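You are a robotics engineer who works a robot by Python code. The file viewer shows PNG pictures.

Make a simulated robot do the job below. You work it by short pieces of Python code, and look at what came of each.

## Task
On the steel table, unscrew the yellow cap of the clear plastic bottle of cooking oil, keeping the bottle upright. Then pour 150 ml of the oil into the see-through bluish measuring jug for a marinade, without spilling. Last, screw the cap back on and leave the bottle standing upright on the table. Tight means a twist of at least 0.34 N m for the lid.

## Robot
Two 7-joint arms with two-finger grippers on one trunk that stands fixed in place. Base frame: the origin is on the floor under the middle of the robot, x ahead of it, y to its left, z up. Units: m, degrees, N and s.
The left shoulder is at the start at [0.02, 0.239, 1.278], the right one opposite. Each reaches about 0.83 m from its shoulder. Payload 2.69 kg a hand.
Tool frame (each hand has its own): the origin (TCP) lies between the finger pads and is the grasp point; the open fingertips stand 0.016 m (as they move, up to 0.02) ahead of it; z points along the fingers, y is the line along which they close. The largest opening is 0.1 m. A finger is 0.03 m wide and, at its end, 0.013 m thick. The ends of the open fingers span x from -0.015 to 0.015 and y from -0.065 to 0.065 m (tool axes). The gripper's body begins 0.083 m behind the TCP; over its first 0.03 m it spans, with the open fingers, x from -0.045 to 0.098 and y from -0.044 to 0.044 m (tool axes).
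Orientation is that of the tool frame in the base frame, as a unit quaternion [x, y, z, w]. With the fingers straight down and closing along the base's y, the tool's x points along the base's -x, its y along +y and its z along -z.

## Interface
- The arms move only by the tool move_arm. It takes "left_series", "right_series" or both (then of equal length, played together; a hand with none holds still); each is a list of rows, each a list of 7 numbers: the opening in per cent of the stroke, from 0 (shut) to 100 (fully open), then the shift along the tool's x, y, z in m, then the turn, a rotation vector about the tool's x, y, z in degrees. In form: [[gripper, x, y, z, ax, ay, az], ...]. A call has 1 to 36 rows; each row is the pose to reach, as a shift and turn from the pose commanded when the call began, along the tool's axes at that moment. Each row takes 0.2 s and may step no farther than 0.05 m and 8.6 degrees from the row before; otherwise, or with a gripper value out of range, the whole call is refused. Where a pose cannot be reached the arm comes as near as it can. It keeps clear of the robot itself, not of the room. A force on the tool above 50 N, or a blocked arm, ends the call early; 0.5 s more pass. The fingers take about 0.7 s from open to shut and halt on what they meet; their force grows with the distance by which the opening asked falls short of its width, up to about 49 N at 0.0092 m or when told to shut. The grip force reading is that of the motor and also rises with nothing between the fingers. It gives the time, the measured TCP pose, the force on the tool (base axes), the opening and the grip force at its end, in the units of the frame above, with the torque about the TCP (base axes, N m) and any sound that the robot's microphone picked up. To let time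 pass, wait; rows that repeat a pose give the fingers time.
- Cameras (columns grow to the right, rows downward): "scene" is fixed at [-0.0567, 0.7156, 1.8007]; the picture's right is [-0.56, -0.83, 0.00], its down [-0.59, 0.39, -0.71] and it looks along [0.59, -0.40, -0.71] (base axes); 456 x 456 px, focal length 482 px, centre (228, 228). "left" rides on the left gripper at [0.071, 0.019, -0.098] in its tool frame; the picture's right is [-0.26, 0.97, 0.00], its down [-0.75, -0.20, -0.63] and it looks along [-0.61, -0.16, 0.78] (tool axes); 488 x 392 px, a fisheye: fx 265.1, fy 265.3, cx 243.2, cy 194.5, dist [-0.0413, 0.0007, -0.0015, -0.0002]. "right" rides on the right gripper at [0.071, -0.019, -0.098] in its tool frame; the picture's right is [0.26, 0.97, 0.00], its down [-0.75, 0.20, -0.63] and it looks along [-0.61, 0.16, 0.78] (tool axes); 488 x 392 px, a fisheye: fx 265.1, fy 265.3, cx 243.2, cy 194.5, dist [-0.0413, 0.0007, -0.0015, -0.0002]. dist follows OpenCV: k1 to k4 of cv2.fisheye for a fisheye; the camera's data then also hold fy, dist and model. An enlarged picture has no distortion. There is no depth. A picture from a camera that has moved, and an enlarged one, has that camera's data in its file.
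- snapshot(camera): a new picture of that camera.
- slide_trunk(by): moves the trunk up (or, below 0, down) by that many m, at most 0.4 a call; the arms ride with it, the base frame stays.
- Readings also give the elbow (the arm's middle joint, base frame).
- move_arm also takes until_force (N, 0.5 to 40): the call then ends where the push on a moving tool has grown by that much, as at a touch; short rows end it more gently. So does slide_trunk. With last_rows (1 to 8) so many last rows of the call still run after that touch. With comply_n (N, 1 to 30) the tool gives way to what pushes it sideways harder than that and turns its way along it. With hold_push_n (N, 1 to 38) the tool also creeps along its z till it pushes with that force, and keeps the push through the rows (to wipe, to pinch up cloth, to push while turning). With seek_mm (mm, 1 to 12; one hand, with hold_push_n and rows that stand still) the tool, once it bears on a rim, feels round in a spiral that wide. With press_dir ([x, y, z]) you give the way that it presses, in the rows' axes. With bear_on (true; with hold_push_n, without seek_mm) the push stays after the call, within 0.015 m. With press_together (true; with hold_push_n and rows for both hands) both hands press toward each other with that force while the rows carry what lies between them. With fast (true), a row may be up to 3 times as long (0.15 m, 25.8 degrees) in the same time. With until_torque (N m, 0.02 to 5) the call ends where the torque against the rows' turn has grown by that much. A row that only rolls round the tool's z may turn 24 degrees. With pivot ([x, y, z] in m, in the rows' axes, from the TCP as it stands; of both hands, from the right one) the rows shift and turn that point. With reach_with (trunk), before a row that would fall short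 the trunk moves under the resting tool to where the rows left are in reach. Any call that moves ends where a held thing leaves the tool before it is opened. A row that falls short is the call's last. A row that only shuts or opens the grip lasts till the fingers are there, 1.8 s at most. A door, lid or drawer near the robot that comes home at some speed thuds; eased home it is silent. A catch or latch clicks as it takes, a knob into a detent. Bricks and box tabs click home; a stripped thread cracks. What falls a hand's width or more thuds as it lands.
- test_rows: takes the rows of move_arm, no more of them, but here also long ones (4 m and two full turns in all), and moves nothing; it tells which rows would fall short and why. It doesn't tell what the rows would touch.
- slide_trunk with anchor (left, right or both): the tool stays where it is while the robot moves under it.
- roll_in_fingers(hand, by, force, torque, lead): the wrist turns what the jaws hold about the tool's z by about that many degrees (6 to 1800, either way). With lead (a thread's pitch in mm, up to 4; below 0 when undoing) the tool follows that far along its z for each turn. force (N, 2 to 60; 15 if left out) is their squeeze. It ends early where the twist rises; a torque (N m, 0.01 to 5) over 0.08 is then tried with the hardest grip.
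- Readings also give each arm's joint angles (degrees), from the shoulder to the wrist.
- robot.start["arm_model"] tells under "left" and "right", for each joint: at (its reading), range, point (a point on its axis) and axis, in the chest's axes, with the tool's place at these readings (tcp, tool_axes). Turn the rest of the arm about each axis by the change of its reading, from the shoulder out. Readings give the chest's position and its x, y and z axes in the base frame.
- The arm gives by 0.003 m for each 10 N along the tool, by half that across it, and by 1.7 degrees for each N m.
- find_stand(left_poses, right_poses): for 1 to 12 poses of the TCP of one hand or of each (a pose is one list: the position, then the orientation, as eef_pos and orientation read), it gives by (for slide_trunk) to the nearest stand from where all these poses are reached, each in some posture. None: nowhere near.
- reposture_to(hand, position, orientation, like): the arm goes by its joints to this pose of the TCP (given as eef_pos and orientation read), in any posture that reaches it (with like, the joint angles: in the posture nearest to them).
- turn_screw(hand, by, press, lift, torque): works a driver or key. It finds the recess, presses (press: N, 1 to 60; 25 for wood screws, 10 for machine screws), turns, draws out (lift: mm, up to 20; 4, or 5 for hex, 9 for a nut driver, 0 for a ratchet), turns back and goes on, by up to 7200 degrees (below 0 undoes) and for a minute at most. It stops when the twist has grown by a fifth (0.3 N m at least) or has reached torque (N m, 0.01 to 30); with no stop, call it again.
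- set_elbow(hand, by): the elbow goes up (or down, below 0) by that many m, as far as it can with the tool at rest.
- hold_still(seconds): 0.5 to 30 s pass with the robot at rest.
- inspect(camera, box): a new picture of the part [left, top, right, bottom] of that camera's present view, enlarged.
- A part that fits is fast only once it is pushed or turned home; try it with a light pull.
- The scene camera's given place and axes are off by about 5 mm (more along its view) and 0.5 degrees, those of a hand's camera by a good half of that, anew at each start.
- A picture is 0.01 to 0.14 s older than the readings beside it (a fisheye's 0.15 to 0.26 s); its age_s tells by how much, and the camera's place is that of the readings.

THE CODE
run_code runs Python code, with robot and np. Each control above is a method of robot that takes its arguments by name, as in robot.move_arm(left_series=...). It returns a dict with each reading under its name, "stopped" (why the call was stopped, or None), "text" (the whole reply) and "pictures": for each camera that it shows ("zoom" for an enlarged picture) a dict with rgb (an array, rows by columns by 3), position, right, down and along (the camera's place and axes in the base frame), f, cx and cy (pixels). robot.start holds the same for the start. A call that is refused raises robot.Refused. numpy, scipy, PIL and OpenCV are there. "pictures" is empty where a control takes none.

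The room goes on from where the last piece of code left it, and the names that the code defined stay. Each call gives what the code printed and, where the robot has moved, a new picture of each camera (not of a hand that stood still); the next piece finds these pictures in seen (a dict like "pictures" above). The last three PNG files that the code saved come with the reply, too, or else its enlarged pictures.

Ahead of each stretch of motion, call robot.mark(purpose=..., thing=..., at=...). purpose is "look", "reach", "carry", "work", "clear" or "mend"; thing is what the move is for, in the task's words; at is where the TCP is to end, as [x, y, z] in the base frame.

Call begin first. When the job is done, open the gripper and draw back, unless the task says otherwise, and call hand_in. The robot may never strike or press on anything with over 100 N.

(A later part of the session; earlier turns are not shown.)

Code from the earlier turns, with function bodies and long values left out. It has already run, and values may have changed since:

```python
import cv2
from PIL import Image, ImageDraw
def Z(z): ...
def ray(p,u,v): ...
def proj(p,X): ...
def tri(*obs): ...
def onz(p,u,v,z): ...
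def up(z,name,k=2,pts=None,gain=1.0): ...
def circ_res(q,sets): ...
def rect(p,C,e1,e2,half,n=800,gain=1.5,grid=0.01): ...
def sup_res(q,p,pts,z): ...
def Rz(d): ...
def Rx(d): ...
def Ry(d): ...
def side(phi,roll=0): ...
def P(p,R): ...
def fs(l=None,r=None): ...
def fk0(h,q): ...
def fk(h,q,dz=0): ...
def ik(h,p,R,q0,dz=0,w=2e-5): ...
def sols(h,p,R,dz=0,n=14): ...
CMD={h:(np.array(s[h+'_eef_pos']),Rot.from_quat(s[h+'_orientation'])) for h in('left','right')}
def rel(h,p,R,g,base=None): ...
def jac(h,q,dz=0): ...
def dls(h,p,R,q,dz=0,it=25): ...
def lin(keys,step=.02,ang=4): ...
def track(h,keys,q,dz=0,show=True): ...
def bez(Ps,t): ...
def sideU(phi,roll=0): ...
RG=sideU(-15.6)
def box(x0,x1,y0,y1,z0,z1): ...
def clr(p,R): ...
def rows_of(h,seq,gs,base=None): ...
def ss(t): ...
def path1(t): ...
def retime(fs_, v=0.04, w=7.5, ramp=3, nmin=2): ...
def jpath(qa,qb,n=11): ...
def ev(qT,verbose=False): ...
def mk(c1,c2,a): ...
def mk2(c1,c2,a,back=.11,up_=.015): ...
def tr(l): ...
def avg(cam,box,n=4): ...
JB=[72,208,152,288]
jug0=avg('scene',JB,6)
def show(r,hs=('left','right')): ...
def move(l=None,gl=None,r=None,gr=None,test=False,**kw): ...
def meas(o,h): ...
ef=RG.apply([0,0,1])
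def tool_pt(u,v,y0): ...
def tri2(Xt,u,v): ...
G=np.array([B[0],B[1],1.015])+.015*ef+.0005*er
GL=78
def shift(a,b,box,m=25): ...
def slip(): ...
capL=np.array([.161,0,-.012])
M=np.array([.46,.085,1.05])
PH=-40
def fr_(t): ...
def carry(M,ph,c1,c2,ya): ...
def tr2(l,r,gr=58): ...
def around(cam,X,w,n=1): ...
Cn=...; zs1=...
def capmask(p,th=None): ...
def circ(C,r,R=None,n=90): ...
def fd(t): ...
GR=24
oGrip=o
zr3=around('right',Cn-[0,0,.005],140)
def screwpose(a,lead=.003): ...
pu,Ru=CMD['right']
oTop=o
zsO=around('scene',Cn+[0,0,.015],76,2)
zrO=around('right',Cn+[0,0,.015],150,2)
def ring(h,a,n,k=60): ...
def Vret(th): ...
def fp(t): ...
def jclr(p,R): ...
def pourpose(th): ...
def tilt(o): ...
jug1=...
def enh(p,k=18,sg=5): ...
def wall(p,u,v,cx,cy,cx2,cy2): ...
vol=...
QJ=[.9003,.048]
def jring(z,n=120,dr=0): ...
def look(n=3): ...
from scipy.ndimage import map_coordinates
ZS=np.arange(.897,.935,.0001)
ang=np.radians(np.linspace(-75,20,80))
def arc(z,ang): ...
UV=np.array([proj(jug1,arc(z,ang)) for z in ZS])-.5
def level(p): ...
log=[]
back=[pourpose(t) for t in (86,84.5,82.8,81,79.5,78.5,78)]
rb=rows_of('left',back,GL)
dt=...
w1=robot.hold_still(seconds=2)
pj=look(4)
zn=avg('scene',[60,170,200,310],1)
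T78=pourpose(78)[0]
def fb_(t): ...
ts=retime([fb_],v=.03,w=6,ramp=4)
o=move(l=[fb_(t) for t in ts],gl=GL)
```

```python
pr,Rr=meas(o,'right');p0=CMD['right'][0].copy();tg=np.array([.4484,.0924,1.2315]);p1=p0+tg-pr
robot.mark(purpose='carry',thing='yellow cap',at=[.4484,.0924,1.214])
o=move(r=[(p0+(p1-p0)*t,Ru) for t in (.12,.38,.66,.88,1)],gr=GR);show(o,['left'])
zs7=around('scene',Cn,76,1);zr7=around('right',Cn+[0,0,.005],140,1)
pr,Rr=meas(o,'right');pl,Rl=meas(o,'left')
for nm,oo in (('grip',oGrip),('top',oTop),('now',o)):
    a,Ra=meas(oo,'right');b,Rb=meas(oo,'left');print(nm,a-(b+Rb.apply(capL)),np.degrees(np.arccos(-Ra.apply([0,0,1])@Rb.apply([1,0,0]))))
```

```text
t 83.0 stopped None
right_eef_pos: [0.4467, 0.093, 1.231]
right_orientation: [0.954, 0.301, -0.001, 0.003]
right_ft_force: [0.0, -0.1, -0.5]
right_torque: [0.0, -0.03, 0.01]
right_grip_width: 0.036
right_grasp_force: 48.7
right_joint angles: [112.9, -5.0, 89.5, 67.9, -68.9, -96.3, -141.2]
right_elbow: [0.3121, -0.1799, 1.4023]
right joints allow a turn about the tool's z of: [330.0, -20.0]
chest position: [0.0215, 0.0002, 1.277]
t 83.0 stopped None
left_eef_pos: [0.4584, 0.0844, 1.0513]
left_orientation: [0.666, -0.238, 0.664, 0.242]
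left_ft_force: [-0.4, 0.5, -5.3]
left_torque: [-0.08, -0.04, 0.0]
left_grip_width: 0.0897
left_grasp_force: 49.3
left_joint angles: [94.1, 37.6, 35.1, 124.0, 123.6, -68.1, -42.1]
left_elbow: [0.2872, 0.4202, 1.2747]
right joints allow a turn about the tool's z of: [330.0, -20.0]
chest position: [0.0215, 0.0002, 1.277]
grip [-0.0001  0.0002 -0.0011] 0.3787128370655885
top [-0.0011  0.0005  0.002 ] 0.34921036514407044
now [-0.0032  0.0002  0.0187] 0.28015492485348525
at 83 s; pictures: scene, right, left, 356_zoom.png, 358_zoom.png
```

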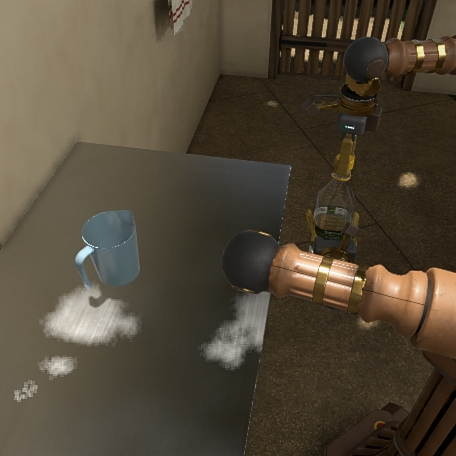

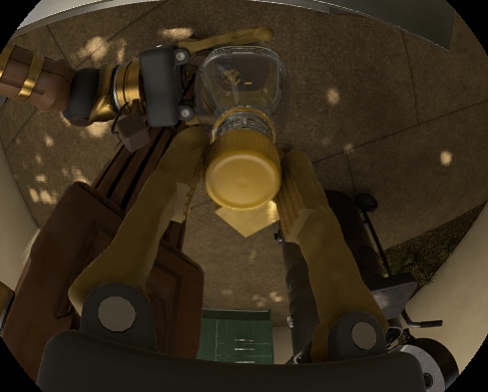

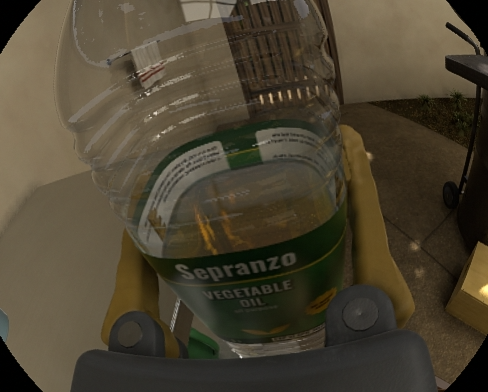

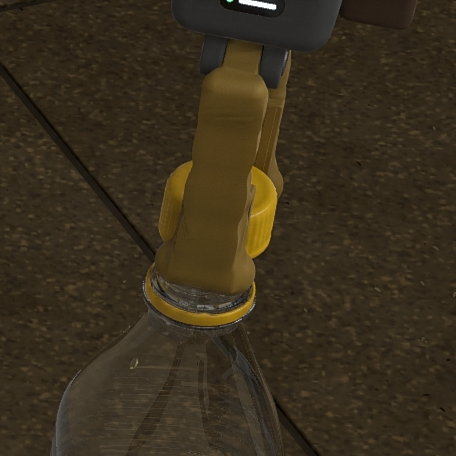

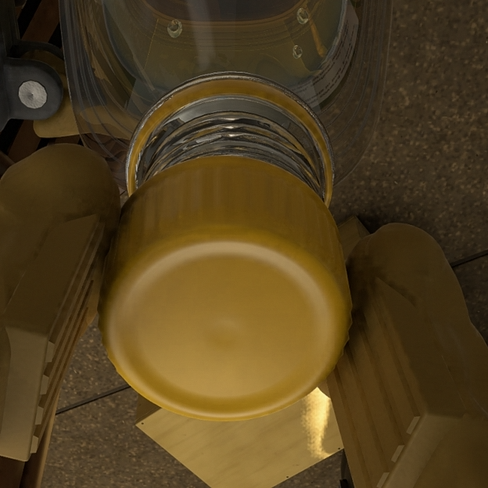

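```python
def relcap(oo):
    a,Ra=meas(oo,'right');b,Rb=meas(oo,'left');return a-(b+Rb.apply(capL)),round(float(np.degrees(np.arccos(min(1,-Ra.apply([0,0,1])@Rb.apply([1,0,0]))))),2)
p0=CMD['right'][0].copy()
dz=[.0005,.0012,.0025,.0045,.0065,.0085,.0105,.0125,.014,.0155,.0165,.0175,.0185,.0195]
o=move(r=[(p0+[.0018*min(1,(i+1)/2),.0001,-d],Ru) for i,d in enumerate(dz)],gr=GR,until_force=4);show(o,['left']);print(relcap(o))
zs7=around('scene',Cn,76,1);zr7=around('right',Cn-[0,0,.005],140,1)
```

```text
t 85.2 stopped stopped in row 8 (right hand): the force on the tool changed by as much as was asked; the commanded pose now lies on the row's line, as far along as the tool got
right_eef_pos: [0.4491, 0.0951, 1.2236]
right_orientation: [0.954, 0.301, -0.002, 0.003]
right_ft_force: [0.5, 1.0, 2.4]
right_torque: [0.01, 0.03, -0.02]
right_grip_width: 0.036
right_grasp_force: 48.5
right_joint angles: [112.5, -5.1, 88.7, 67.8, -68.9, -95.4, -141.4]
right_elbow: [0.3151, -0.1815, 1.3969]
right joints allow a turn about the tool's z of: [310.0, -20.0]
chest position: [0.0215, 0.0002, 1.277]
stopped in row 8 (right hand): the force on the tool changed by as much as was asked; the commanded pose now lies on the row's line, as far along as the tool got
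t 85.2 stopped stopped in row 8 (right hand): the force on the tool changed by as much as was asked; the commanded pose now lies on the row's line, as far along as the tool got
left_eef_pos: [0.4589, 0.0846, 1.0511]
left_orientation: [0.664, -0.239, 0.666, 0.243]
left_ft_force: [0.1, -0.5, -8.9]
left_torque: [0.0, -0.17, 0.0]
left_grip_width: 0.0897
left_grasp_force: 48.2
left_joint angles: [93.9, 37.6, 35.2, 123.8, 123.3, -68.3, -42.0]
left_elbow: [0.2875, 0.4238, 1.2725]
right joints allow a turn about the tool's z of: [310.0, -20.0]
chest position: [0.0215, 0.0002, 1.277]
stopped in row 8 (right hand): the force on the tool changed by as much as was asked; the commanded pose now lies on the row's line, as far along as the tool got
(array([-0.0005,  0.0018,  0.0116]), 0.16)
at 85 s; pictures: scene, right, left, 363_zoom.png, 365_zoom.png
```

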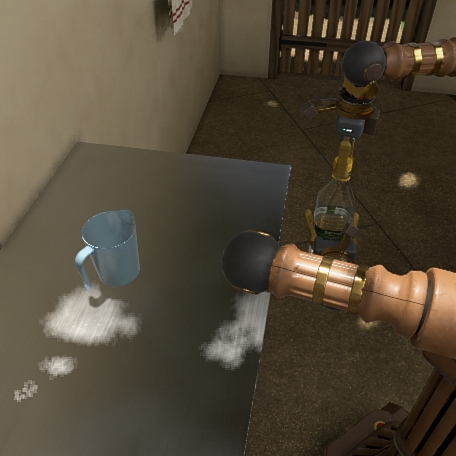

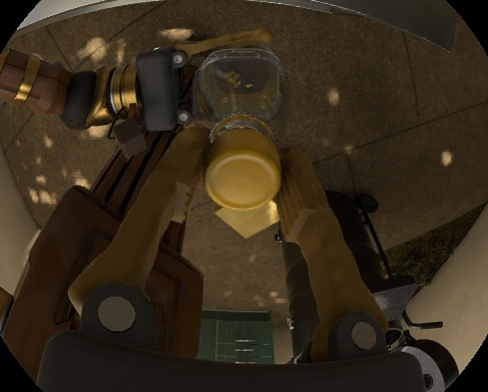

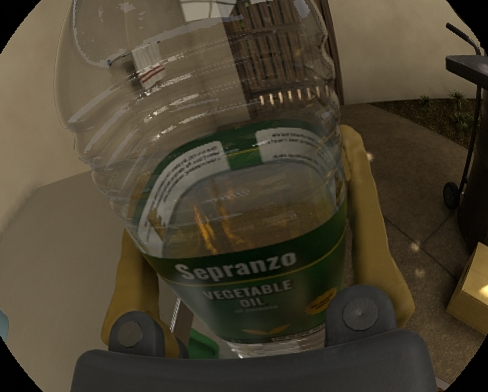

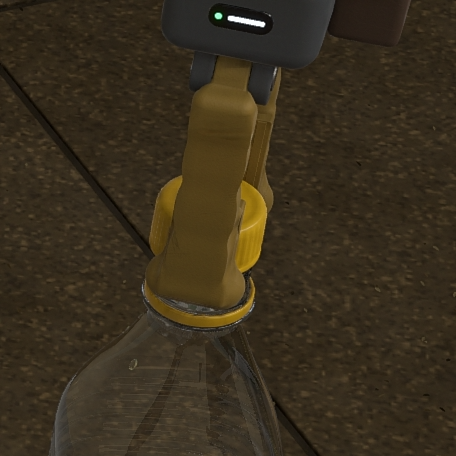

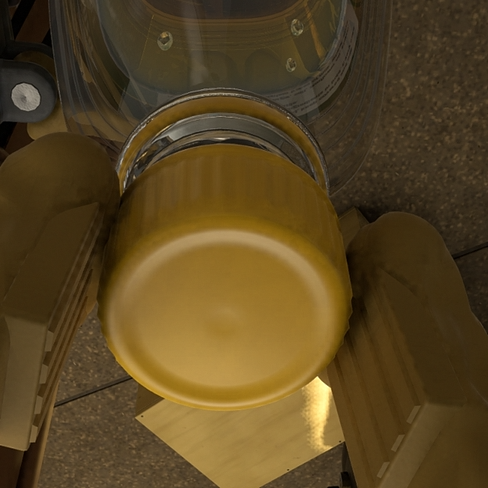

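```python
CMD['right']=(np.r_[p0[:2]+[.0018,.0001],o['right_eef_pos'][2]],Ru);p0=CMD['right'][0].copy();print(p0)
dz=[0,0,.001,.0025,.004,.0055,.007,.0085,.0095,.0105,.0115]
o=move(r=[(p0+np.r_[np.array([-.0004,-.0014])*min(1,(i+1)/2),-d],Ru) for i,d in enumerate(dz)],gr=GR,until_force=4);show(o,['left']);print(relcap(o))
zs7=around('scene',Cn,76,1);zr7=around('right',Cn-[0,0,.005],140,1)
```

```text
[0.45   0.0947 1.2236]
t 87.6 stopped None
right_eef_pos: [0.448, 0.0939, 1.2136]
right_orientation: [0.954, 0.301, -0.001, 0.002]
right_ft_force: [-0.4, 1.7, 1.2]
right_torque: [0.12, 0.06, 0.02]
right_grip_width: 0.036
right_grasp_force: 48.7
right_joint angles: [111.7, -4.4, 87.8, 69.6, -69.3, -93.9, -140.8]
right_elbow: [0.3186, -0.1859, 1.396]
right joints allow a turn about the tool's z of: [310.0, -30.0]
chest position: [0.0216, 0.0002, 1.277]
t 87.6 stopped None
left_eef_pos: [0.4586, 0.0848, 1.0511]
left_orientation: [0.665, -0.239, 0.665, 0.242]
left_ft_force: [0.1, -1.8, -8.4]
left_torque: [0.0, -0.18, 0.02]
left_grip_width: 0.0897
left_grasp_force: 48.5
left_joint angles: [94.0, 37.6, 35.1, 123.9, 123.4, -68.3, -42.1]
left_elbow: [0.2875, 0.4238, 1.2725]
right joints allow a turn about the tool's z of: [310.0, -30.0]
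chest position: [0.0216, 0.0002, 1.277]
(array([-0.0016,  0.0008,  0.0015]), 0.05)
at 88 s; pictures: scene, right, left, 370_zoom.png, 372_zoom.png
```

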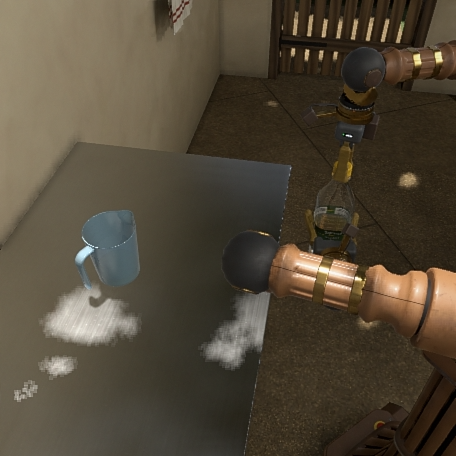

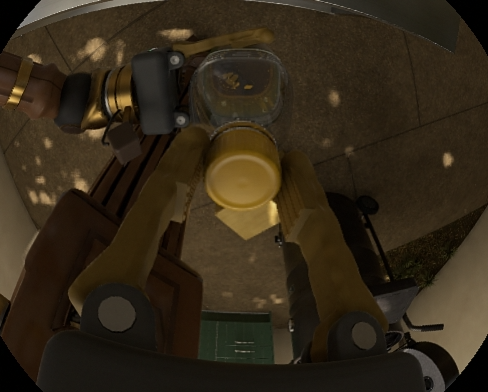

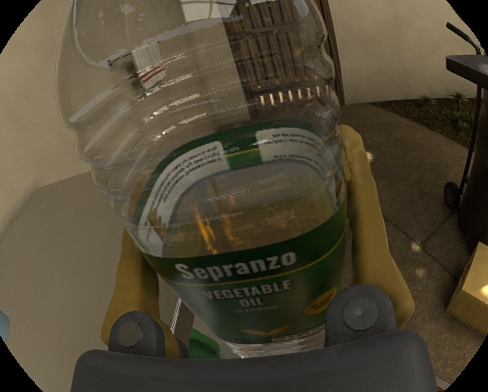

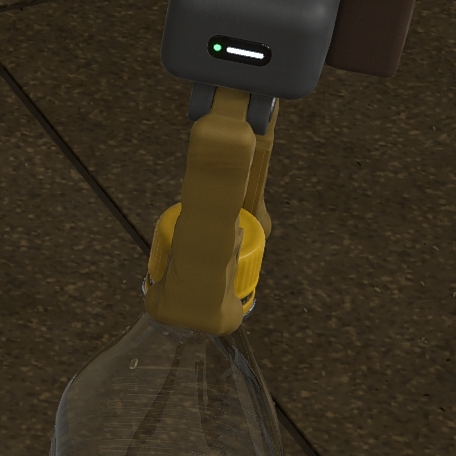

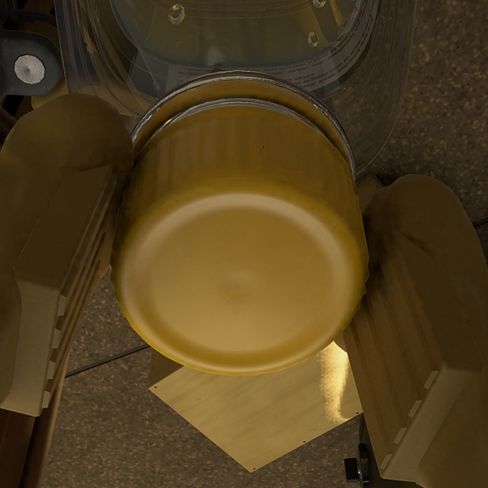

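```python
ps0=CMD['right'][0].copy()
def onpose(a): return ps0+np.array([0,.0004,-.0005])*min(1,a/20)-[0,0,.003*a/360],Ru*Rz(a)
robot.mark(purpose='work',thing='yellow cap',at=[.449,.093,1.211])
ts=retime([lambda t:onpose(235*t)],w=8.4,ramp=2)
o=move(r=[onpose(235*t) for t in ts],gr=GR,until_torque=.25)
if o:
    show(o,['left']);print(relcap(o));slip()
    zs7=around('scene',Cn,76,1);zr7=around('right',Cn-[0,0,.005],140,1)
```

```text
t 94.2 stopped None
right_eef_pos: [0.4496, 0.092, 1.211]
right_orientation: [0.174, 0.985, 0.003, 0.0]
right_ft_force: [2.3, 1.6, 2.9]
right_torque: [0.1, -0.03, -0.02]
right_grip_width: 0.036
right_grasp_force: 49.1
right_joint angles: [130.5, -9.5, 59.6, 70.1, -38.9, -75.8, 81.8]
right_elbow: [0.268, -0.1614, 1.4698]
right joints allow a turn about the tool's z of: [70.0, -260.0]
chest position: [0.0215, 0.0003, 1.277]
t 94.2 stopped None
left_eef_pos: [0.4585, 0.0847, 1.0515]
left_orientation: [0.663, -0.24, 0.667, 0.24]
left_ft_force: [-1.3, -1.6, -7.9]
left_torque: [0.11, -0.31, -0.03]
left_grip_width: 0.0897
left_grasp_force: 48.7
left_joint angles: [94.0, 37.6, 35.1, 123.9, 123.3, -68.4, -42.4]
left_elbow: [0.2875, 0.4238, 1.2725]
right joints allow a turn about the tool's z of: [70.0, -260.0]
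chest position: [0.0215, 0.0003, 1.277]
(array([ 0.0012, -0.0007, -0.0014]), 0.51)
slip px (np.float64(-0.13), np.float64(-1.12), 0.92) (np.float64(-0.0), np.float64(1.09), 0.83)
at 94 s; pictures: scene, right, left, 376_zoom.png, 378_zoom.png, 380_zoom.png
```

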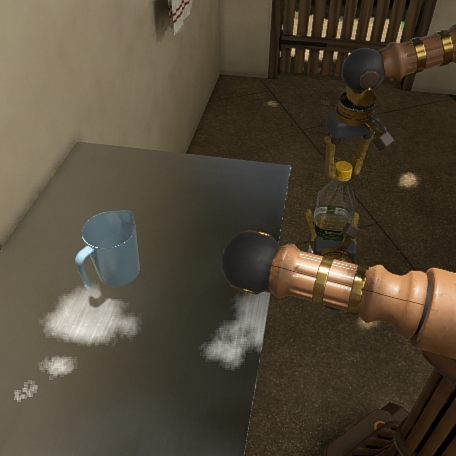

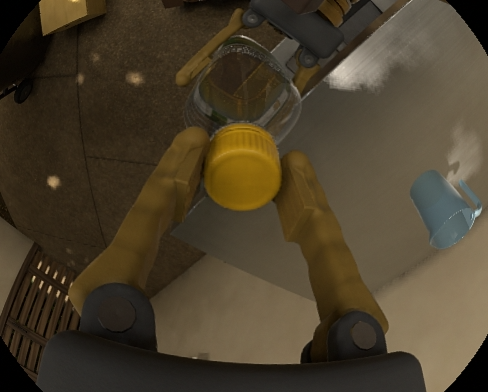

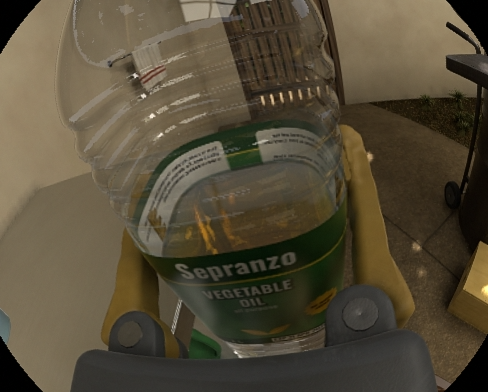

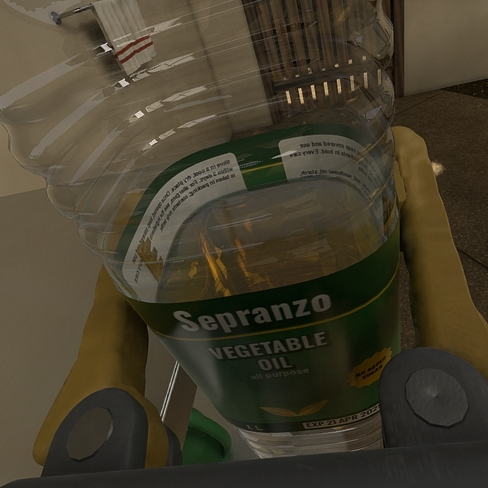

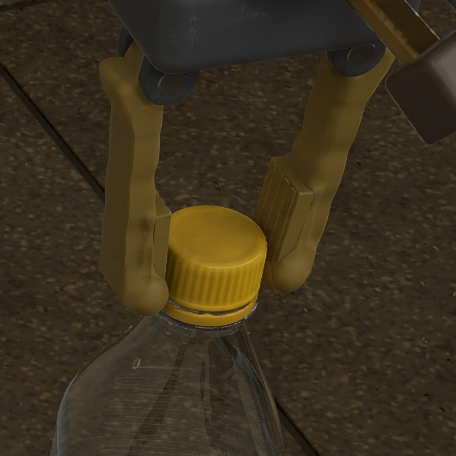

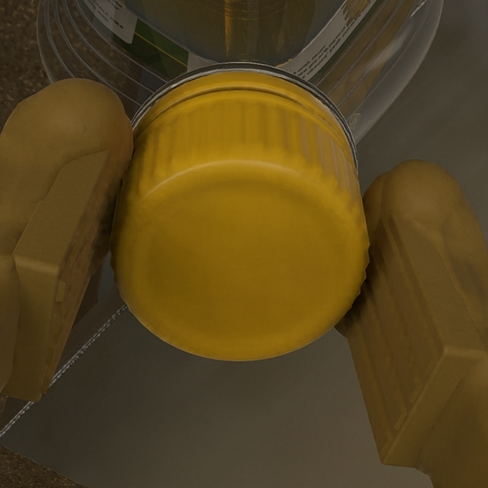

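```python
def onpose2(a):
    p,R=onpose(a);return p+np.array([.0011,.0009,.0004])*min(1,(a-235)/12),R
o=move(r=[onpose2(235+2.3*(i+1)) for i in range(36)],gr=GR,until_torque=.45)
def turned(oo):
    a=np.degrees((Ru.inv()*meas(oo,'right')[1]).as_rotvec()[2]);return a%360
if o:
    show(o,['left']);print(relcap(o),turned(o));slip()
    zs7=around('scene',Cn,76,1);zr7=around('right',Cn-[0,0,.005],140,1)
```

```text
t 98.2 stopped stopped in row 13 (right hand): the torque grew by the amount asked; the commanded pose is now the measured one
right_eef_pos: [0.4505, 0.0917, 1.2118]
right_orientation: [0.387, 0.922, 0.001, 0.002]
right_ft_force: [1.3, 1.8, 2.2]
right_torque: [0.12, -0.1, 0.04]
right_grip_width: 0.036
right_grasp_force: 49.0
right_joint angles: [133.5, -11.4, 55.3, 70.1, -33.5, -73.9, 104.5]
right_elbow: [0.2599, -0.1499, 1.4761]
right joints allow a turn about the tool's z of: [40.0, -290.0]
chest position: [0.0224, -0.0003, 1.2763]
stopped in row 13 (right hand): the torque grew by the amount asked; the commanded pose is now the measured one
t 98.2 stopped stopped in row 13 (right hand): the torque grew by the amount asked; the commanded pose is now the measured one
left_eef_pos: [0.4577, 0.0854, 1.0527]
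left_orientation: [0.662, -0.244, 0.665, 0.246]
left_ft_force: [-1.1, -2.1, -8.1]
left_torque: [0.11, -0.18, -0.02]
left_grip_width: 0.0897
left_grasp_force: 48.8
left_joint angles: [94.4, 38.0, 34.9, 123.9, 122.4, -67.7, -41.6]
left_elbow: [0.2865, 0.424, 1.2695]
right joints allow a turn about the tool's z of: [40.0, -290.0]
chest position: [0.0224, -0.0003, 1.2763]
stopped in row 13 (right hand): the torque grew by the amount asked; the commanded pose is now the measured one
(array([ 0.0024, -0.0022, -0.0018]), 0.27) 260.5396377045256
slip px (np.float64(-0.14), np.float64(-1.1), 0.92) (np.float64(-0.01), np.float64(1.08), 0.82)
at 98 s; pictures: scene, right, left, 384_zoom.png, 386_zoom.png, 388_zoom.png
```

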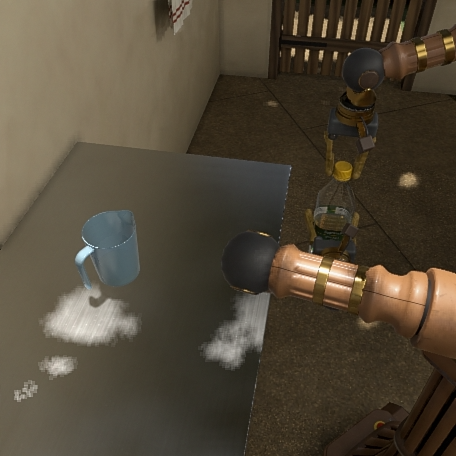

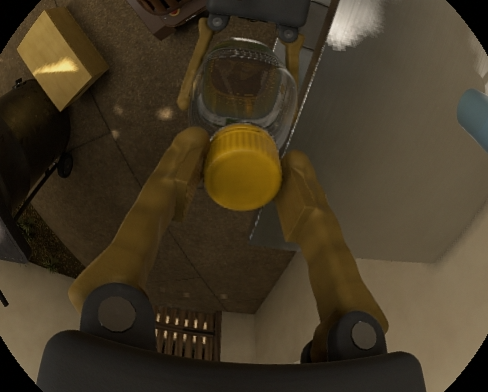

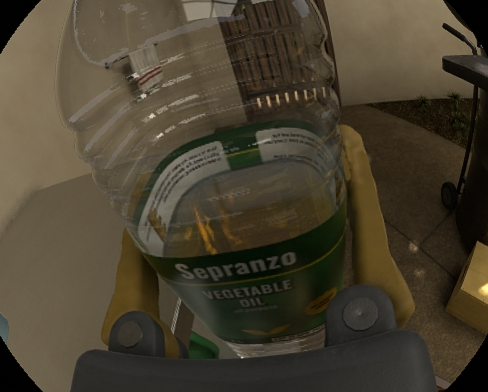

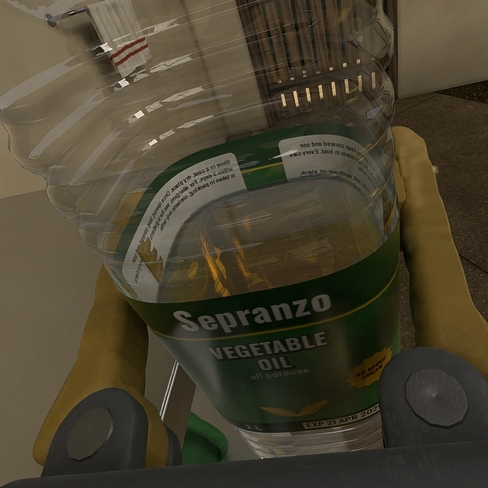

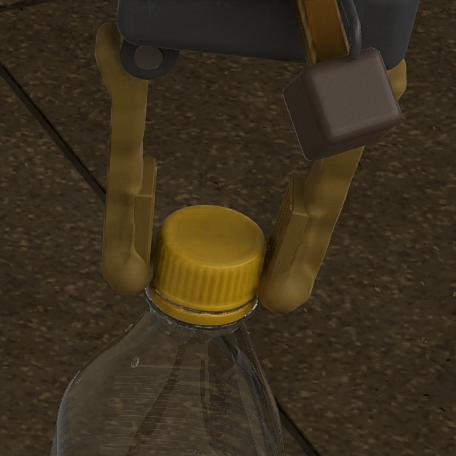

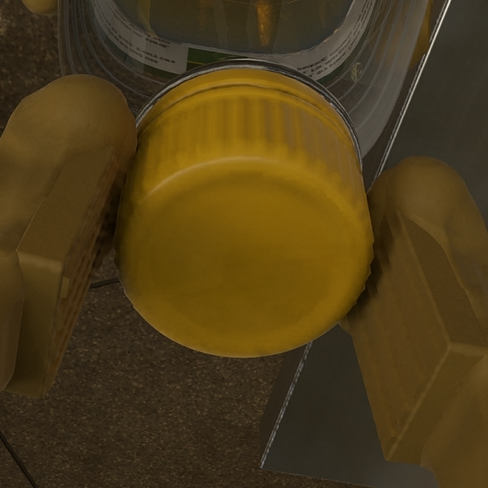

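```python
zs8=around('scene',Cn,76,3)
rr=np.array(zs1['right']);dd=np.array(zs1['down'])
a=rect(zs1,Cn-[0,0,.012]-.004*rr,rr,dd,.028,n=600,gain=1.6,grid=None);b=rect(zs8,Cn-[0,0,.012]-.005*rr,rr,dd,.028,n=600,gain=1.6,grid=None)
Image.fromarray(np.hstack([a,b])).save('a.png')
Image.fromarray(np.clip(np.hstack([zr3['rgb'],zr7['rgb']])*1.5,0,255).astype(np.uint8)).resize((1464,732),Image.LANCZOS).save('b.png')
```

```text
at 98 s; pictures: a.png, b.png
```

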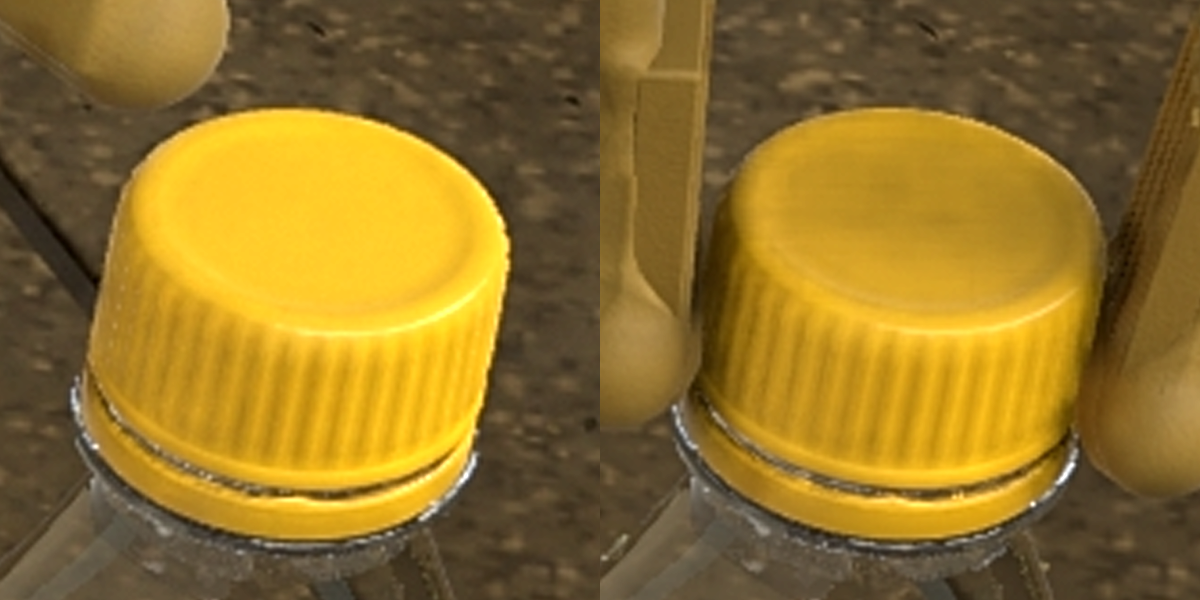

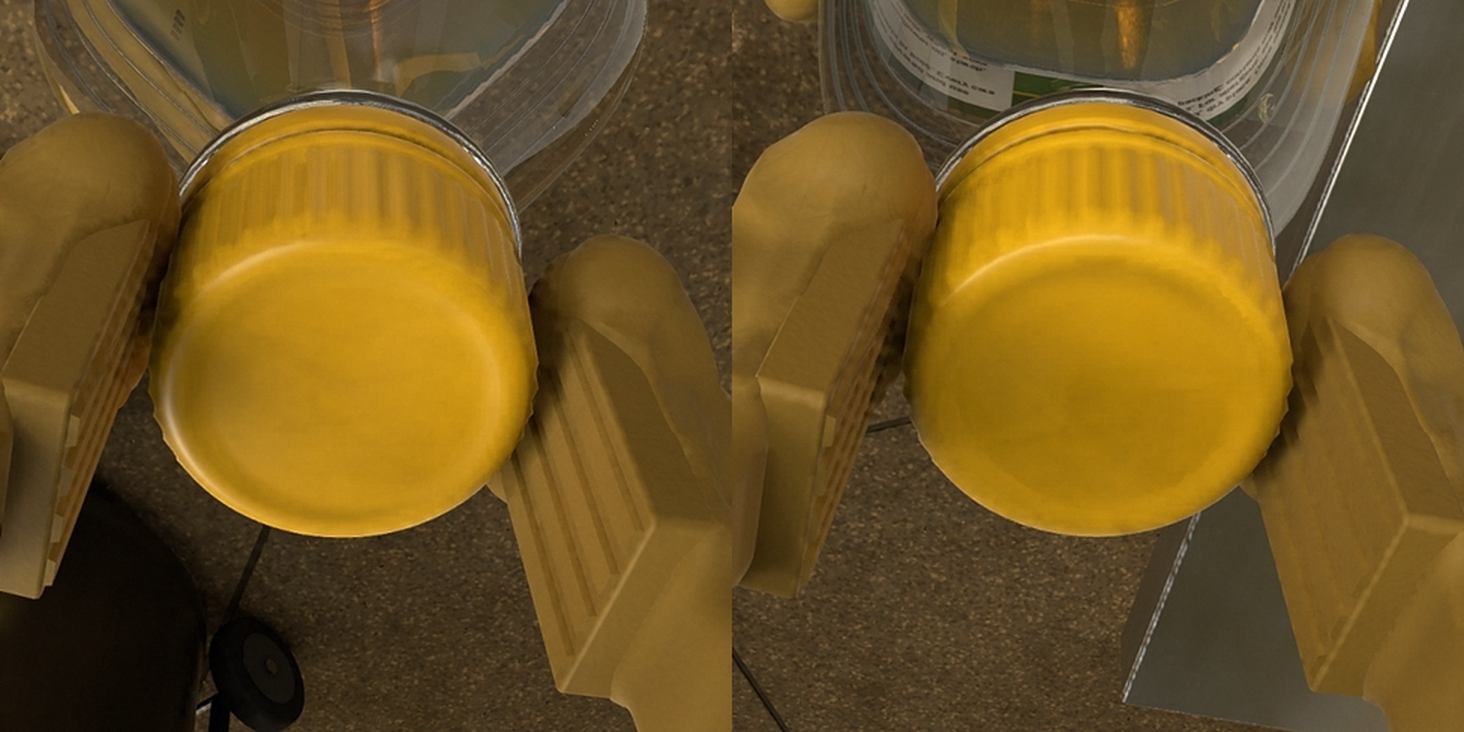

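```python
pt,Rt=CMD['right']
o=move(r=[(pt,Rt*Rz(a)) for a in (.8,1.6,2.3,2.8)],gr=GR,until_torque=.85);show(o,['left']);print(relcap(o),turned(o))
```

```text
t 99.4 stopped None
right_eef_pos: [0.4488, 0.0923, 1.2128]
right_orientation: [0.398, 0.917, 0.0, -0.001]
right_ft_force: [1.2, 1.9, 4.1]
right_torque: [-0.05, -0.05, 0.48]
right_grip_width: 0.036
right_grasp_force: 48.7
right_joint angles: [133.7, -11.7, 54.9, 69.9, -33.0, -74.0, 105.7]
right_elbow: [0.2602, -0.1497, 1.4778]
right joints allow a turn about the tool's z of: [40.0, -290.0]
chest position: [0.0225, -0.0002, 1.2763]
t 99.4 stopped None
left_eef_pos: [0.4574, 0.0854, 1.0526]
left_orientation: [0.658, -0.248, 0.665, 0.252]
left_ft_force: [-0.5, -1.8, -10.1]
left_torque: [0.08, -0.24, -0.52]
left_grip_width: 0.0897
left_grasp_force: 48.8
left_joint angles: [94.6, 38.1, 34.6, 123.5, 121.1, -67.0, -40.5]
left_elbow: [0.2833, 0.4253, 1.2756]
right joints allow a turn about the tool's z of: [40.0, -290.0]
chest position: [0.0225, -0.0002, 1.2763]
(array([ 0.0016, -0.0025, -0.0007]), 0.76) 261.9240367365504
at 99 s; pictures: scene
```

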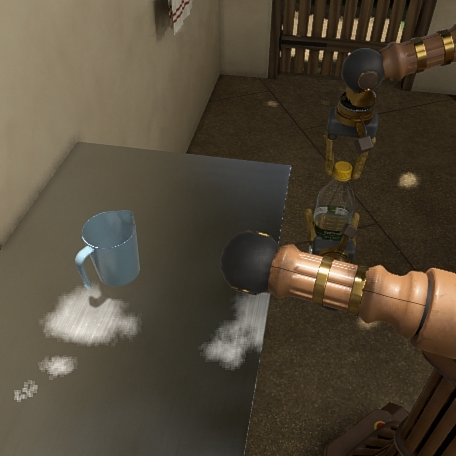

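```python
pt,Rt=CMD['right'];pe=pt+[-.02,-.03,.11]
robot.mark(purpose='clear',thing='yellow cap',at=list(map(float,pe)))
sq=[(pt,Rt)]+[(bez([pt,pt+[0,0,.07],pe],t),Rt) for t in (.06,.2,.42,.68,.89,1)]
o=move(r=sq,gr=[60,66,74,82,90,96,100])
def fback(t): return bez([M,[.47,.25,1.06],[G[0]+.04,G[1]-.06,1.07],G+[0,0,.012]],t),sideU(PH+(-15.6-PH)*t)
ts=retime([fback],v=.035,ramp=4);sq=[fback(t) for t in ts]
tx=tr(sq+[(G,RG),(G-.06*ef,RG),(G-.125*ef+[0,0,.02],RG)]);print(tx)
if 'every' in tx:
    robot.mark(purpose='carry',thing='clear plastic bottle of cooking oil',at=list(map(float,G)))
    o=move(l=sq,gl=GL);slip();print(tilt(o))
```

```text
t 101.5 stopped None
right_eef_pos: [0.4282, 0.0607, 1.3204]
right_orientation: [0.409, 0.913, 0.0, -0.001]
right_ft_force: [0.5, -0.6, 0.1]
right_torque: [0.0, 0.02, 0.05]
right_grip_width: 0.1001
right_grasp_force: 0.0
right_joint angles: [143.2, -6.1, 58.8, 67.6, -28.7, -86.5, 104.1]
right_elbow: [0.2214, -0.1766, 1.5237]
right joints allow a turn about the tool's z of: [80.0, -290.0]
chest position: [0.0225, -0.0003, 1.2763]
every row is in reach
t 105.7 stopped None
left_eef_pos: [0.3631, 0.4975, 1.0243]
left_orientation: [0.699, -0.093, 0.702, 0.102]
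left_ft_force: [0.0, 0.0, -5.8]
left_torque: [0.01, -0.06, 0.0]
left_grip_width: 0.0897
left_grasp_force: 49.2
left_joint angles: [143.8, 74.6, -39.1, 105.8, 86.9, -77.8, -1.9]
left_elbow: [0.0769, 0.5526, 1.3212]
left joints allow a turn about the tool's z of: [170.0, -170.0]
chest position: [0.0226, 0.0004, 1.2766]
slip px (np.float64(-0.12), np.float64(-0.96), 0.98) (np.float64(0.01), np.float64(1.18), 0.96)
0.77
at 106 s; pictures: scene, right, left, 402_zoom.png
```

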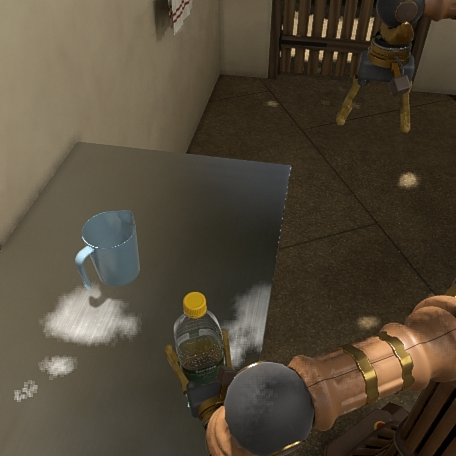

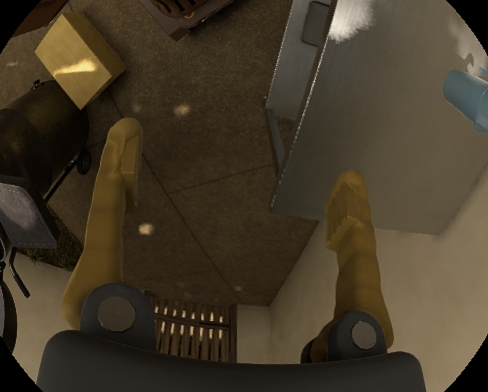

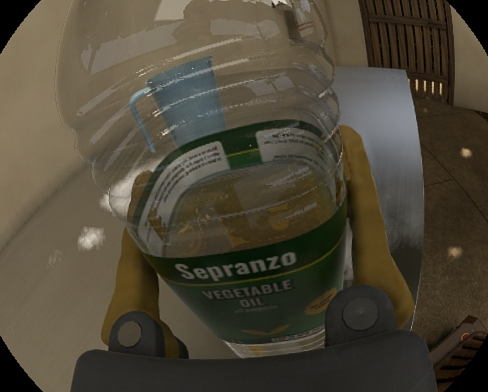

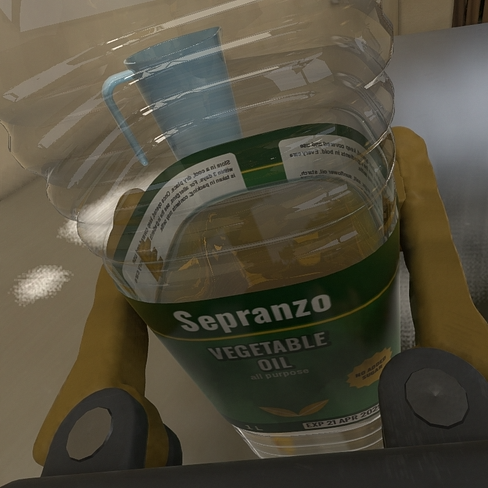

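```python
p0=CMD['left'][0].copy()
o=move(l=[(p0-[0,0,d],RG) for d in (.0025,.0055,.008,.0095,.011,.012,.013,.014)],gl=GL,until_force=5);print(tilt(o))
```

```text
t 107.7 stopped stopped in row 8 (left hand): the force on the tool changed by as much as was asked; the commanded pose now lies on the row's line, as far along as the tool got
left_eef_pos: [0.3641, 0.4988, 1.0141]
left_orientation: [0.699, -0.093, 0.701, 0.101]
left_ft_force: [0.3, 0.7, -5.5]
left_torque: [-0.01, -0.1, -0.03]
left_grip_width: 0.0897
left_grasp_force: 49.2
left_joint angles: [142.7, 76.9, -37.0, 104.1, 85.5, -76.3, -1.9]
left_elbow: [0.0711, 0.5553, 1.3075]
left joints allow a turn about the tool's z of: [170.0, -170.0]
chest position: [0.0226, 0.0004, 1.2765]
stopped in row 8 (left hand): the force on the tool changed by as much as was asked; the commanded pose now lies on the row's line, as far along as the tool got
0.67
at 108 s; pictures: scene, left
```

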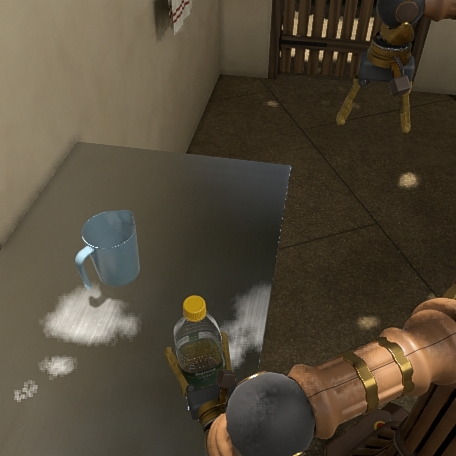

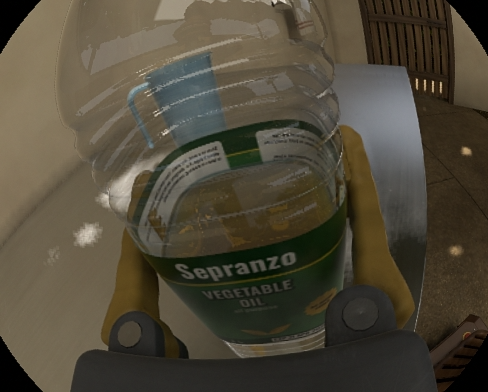

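```python
p0=np.r_[p0[:2],1.0145];CMD['left']=(p0,RG)
pe=p0-.135*ef+[0,0,.03]
robot.mark(purpose='clear',thing='clear plastic bottle of cooking oil',at=list(map(float,pe)))
o=move(l=[(p0-[0,0,.0008],RG),(p0-[0,0,.001],RG),(p0-[0,0,.001],RG)],gl=[82,91,100]);slip();zz=avg('scene',[140,285,290,435],1)
```

```text
t 108.6 stopped None
left_eef_pos: [0.3645, 0.4983, 1.014]
left_orientation: [0.699, -0.095, 0.701, 0.103]
left_ft_force: [-0.2, -0.6, -0.1]
left_torque: [0.01, 0.02, 0.0]
left_grip_width: 0.1
left_grasp_force: 0.1
left_joint angles: [142.5, 77.1, -36.7, 104.0, 85.3, -76.1, -1.8]
left_elbow: [0.0709, 0.5561, 1.3044]
left joints allow a turn about the tool's z of: [170.0, -170.0]
chest position: [0.0223, 0.0, 1.2766]
slip px (np.float64(2.95), np.float64(3.68), 0.95) (np.float64(0.95), np.float64(4.29), 0.92)
at 109 s; pictures: scene, left, 409_zoom.png, 410_zoom.png
```

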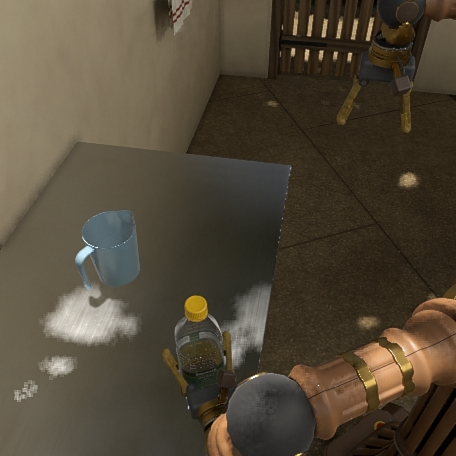

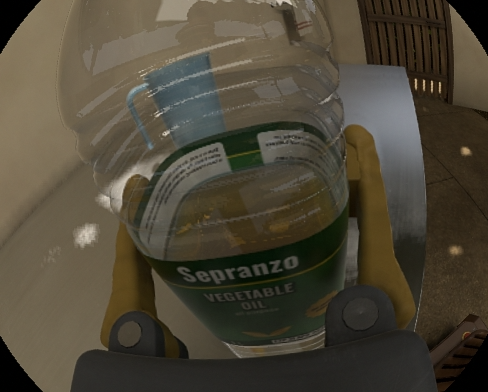

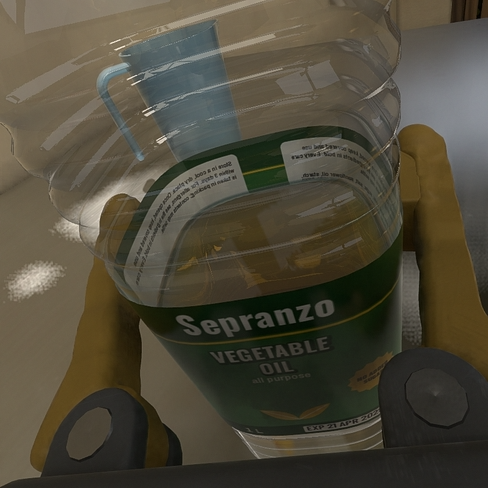

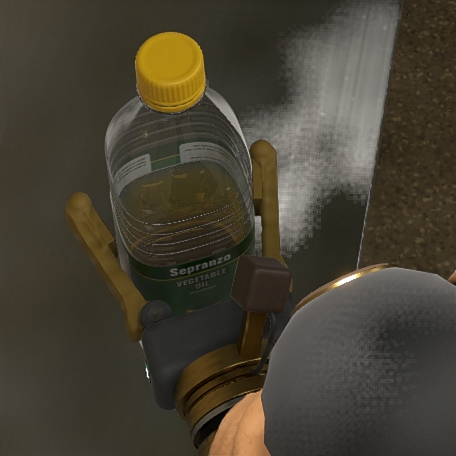

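```python
p0=CMD['left'][0].copy();pe=p0-.15*ef+[0,0,.03]
o=move(l=[(bez([p0,p0-.08*ef,pe],t),RG) for t in (.03,.1,.22,.38,.56,.74,.88,.96,1)],gl=100)
pj=avg('scene',JB,4);print('jug',level(pj),'jug shift',shift(jug0,pj,(28,200,140,330)))
za=avg('scene',[30,150,330,450],2);up(za,'a.png',gain=1.6)
zc=avg('scene',[140,285,270,415],2);up(zc,'b.png',gain=1.6)
zd=avg('scene',[60,190,190,320],2);up(zd,'c.png',gain=1.7)
```

```text
t 111.7 stopped None
left_eef_pos: [0.2212, 0.5389, 1.0441]
left_orientation: [0.699, -0.095, 0.701, 0.103]
left_ft_force: [0.4, -1.1, 0.3]
left_torque: [0.03, -0.03, 0.0]
left_grip_width: 0.1
left_grasp_force: 0.1
left_joint angles: [139.0, 70.7, -64.0, 104.6, 82.3, -107.2, -1.3]
left_elbow: [0.0826, 0.5554, 1.3295]
left joints allow a turn about the tool's z of: [170.0, -170.0]
chest position: [0.0222, 0.0, 1.2766]
jug (np.float64(0.9206), np.float64(150.7)) jug shift (np.float64(0.0), np.float64(-0.0), 1.0)
at 112 s; pictures: scene, left, a.png, b.png, c.png
```

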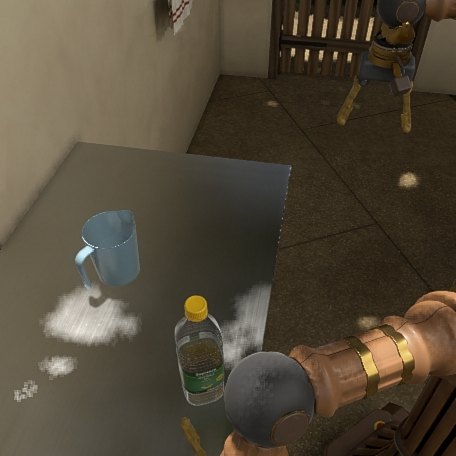

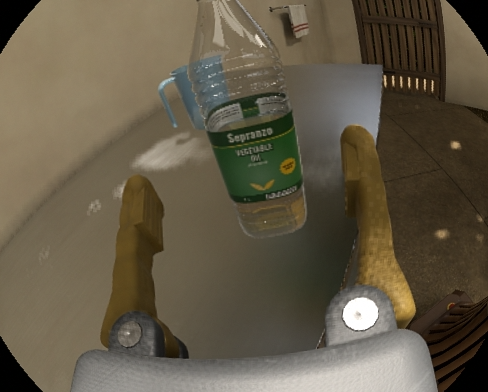

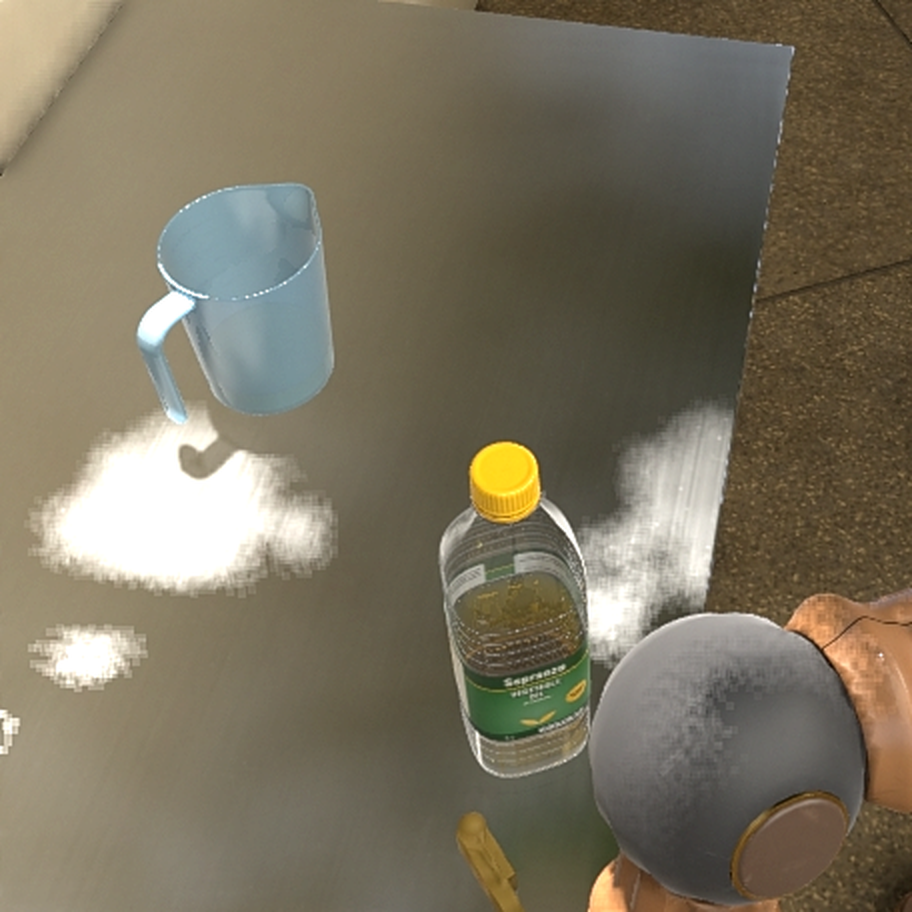

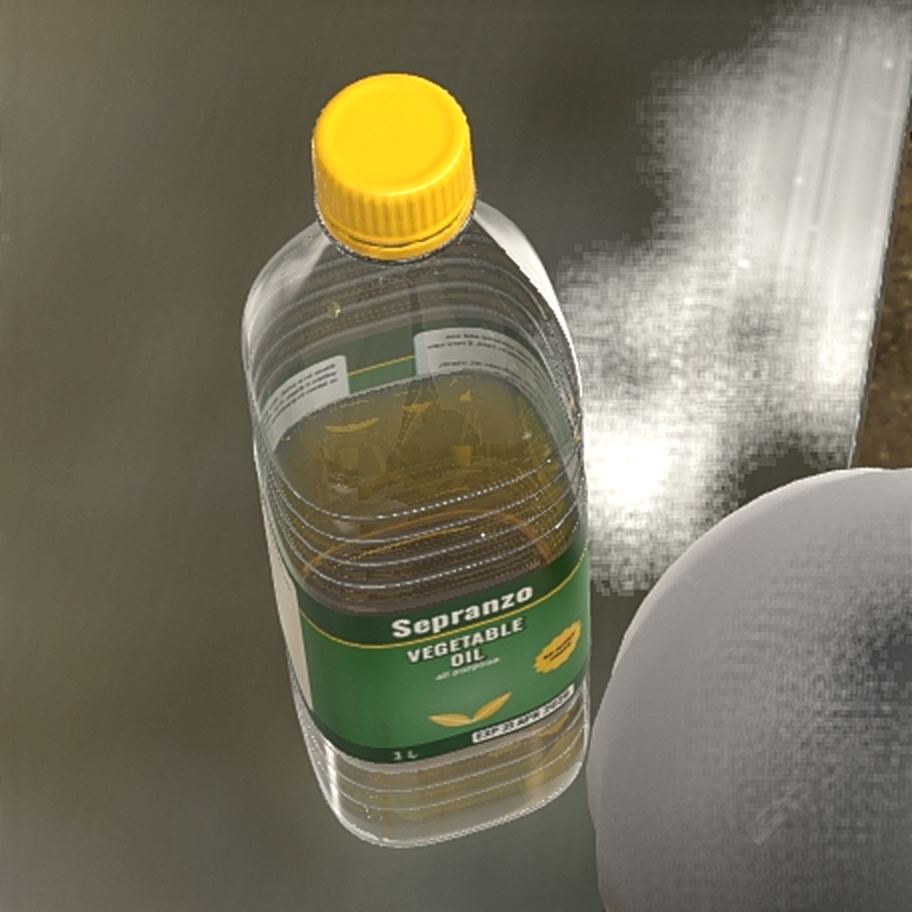

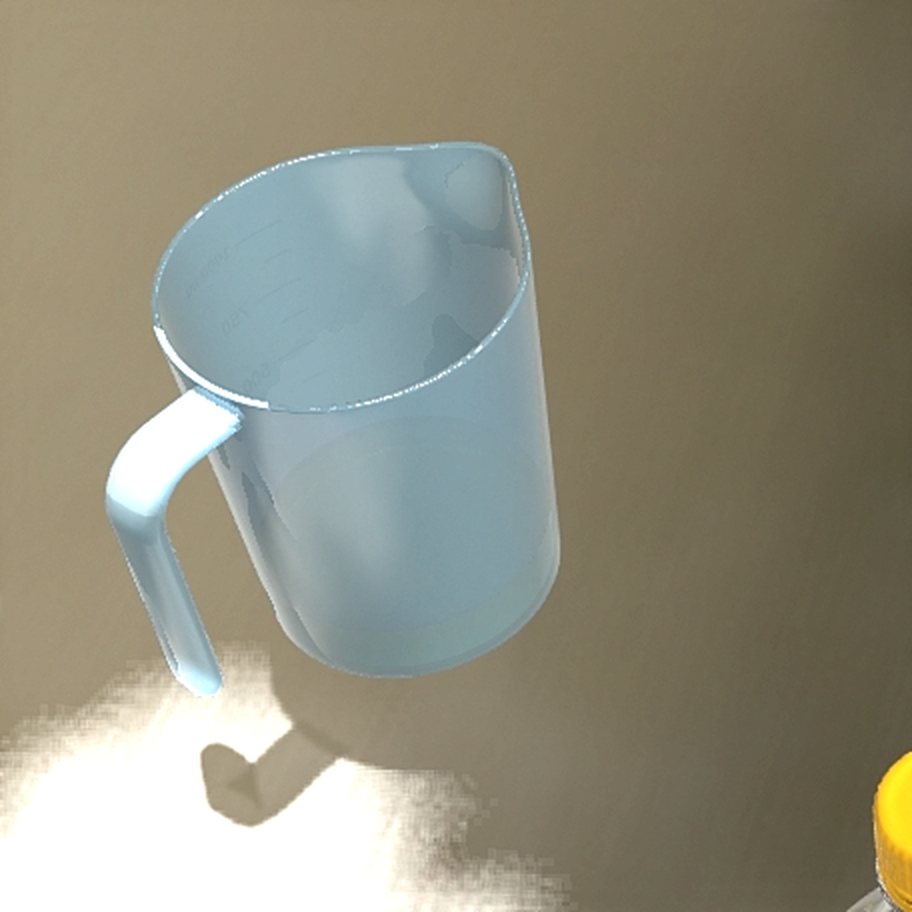

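Request:
hand_in()

```text
Handed in.
```

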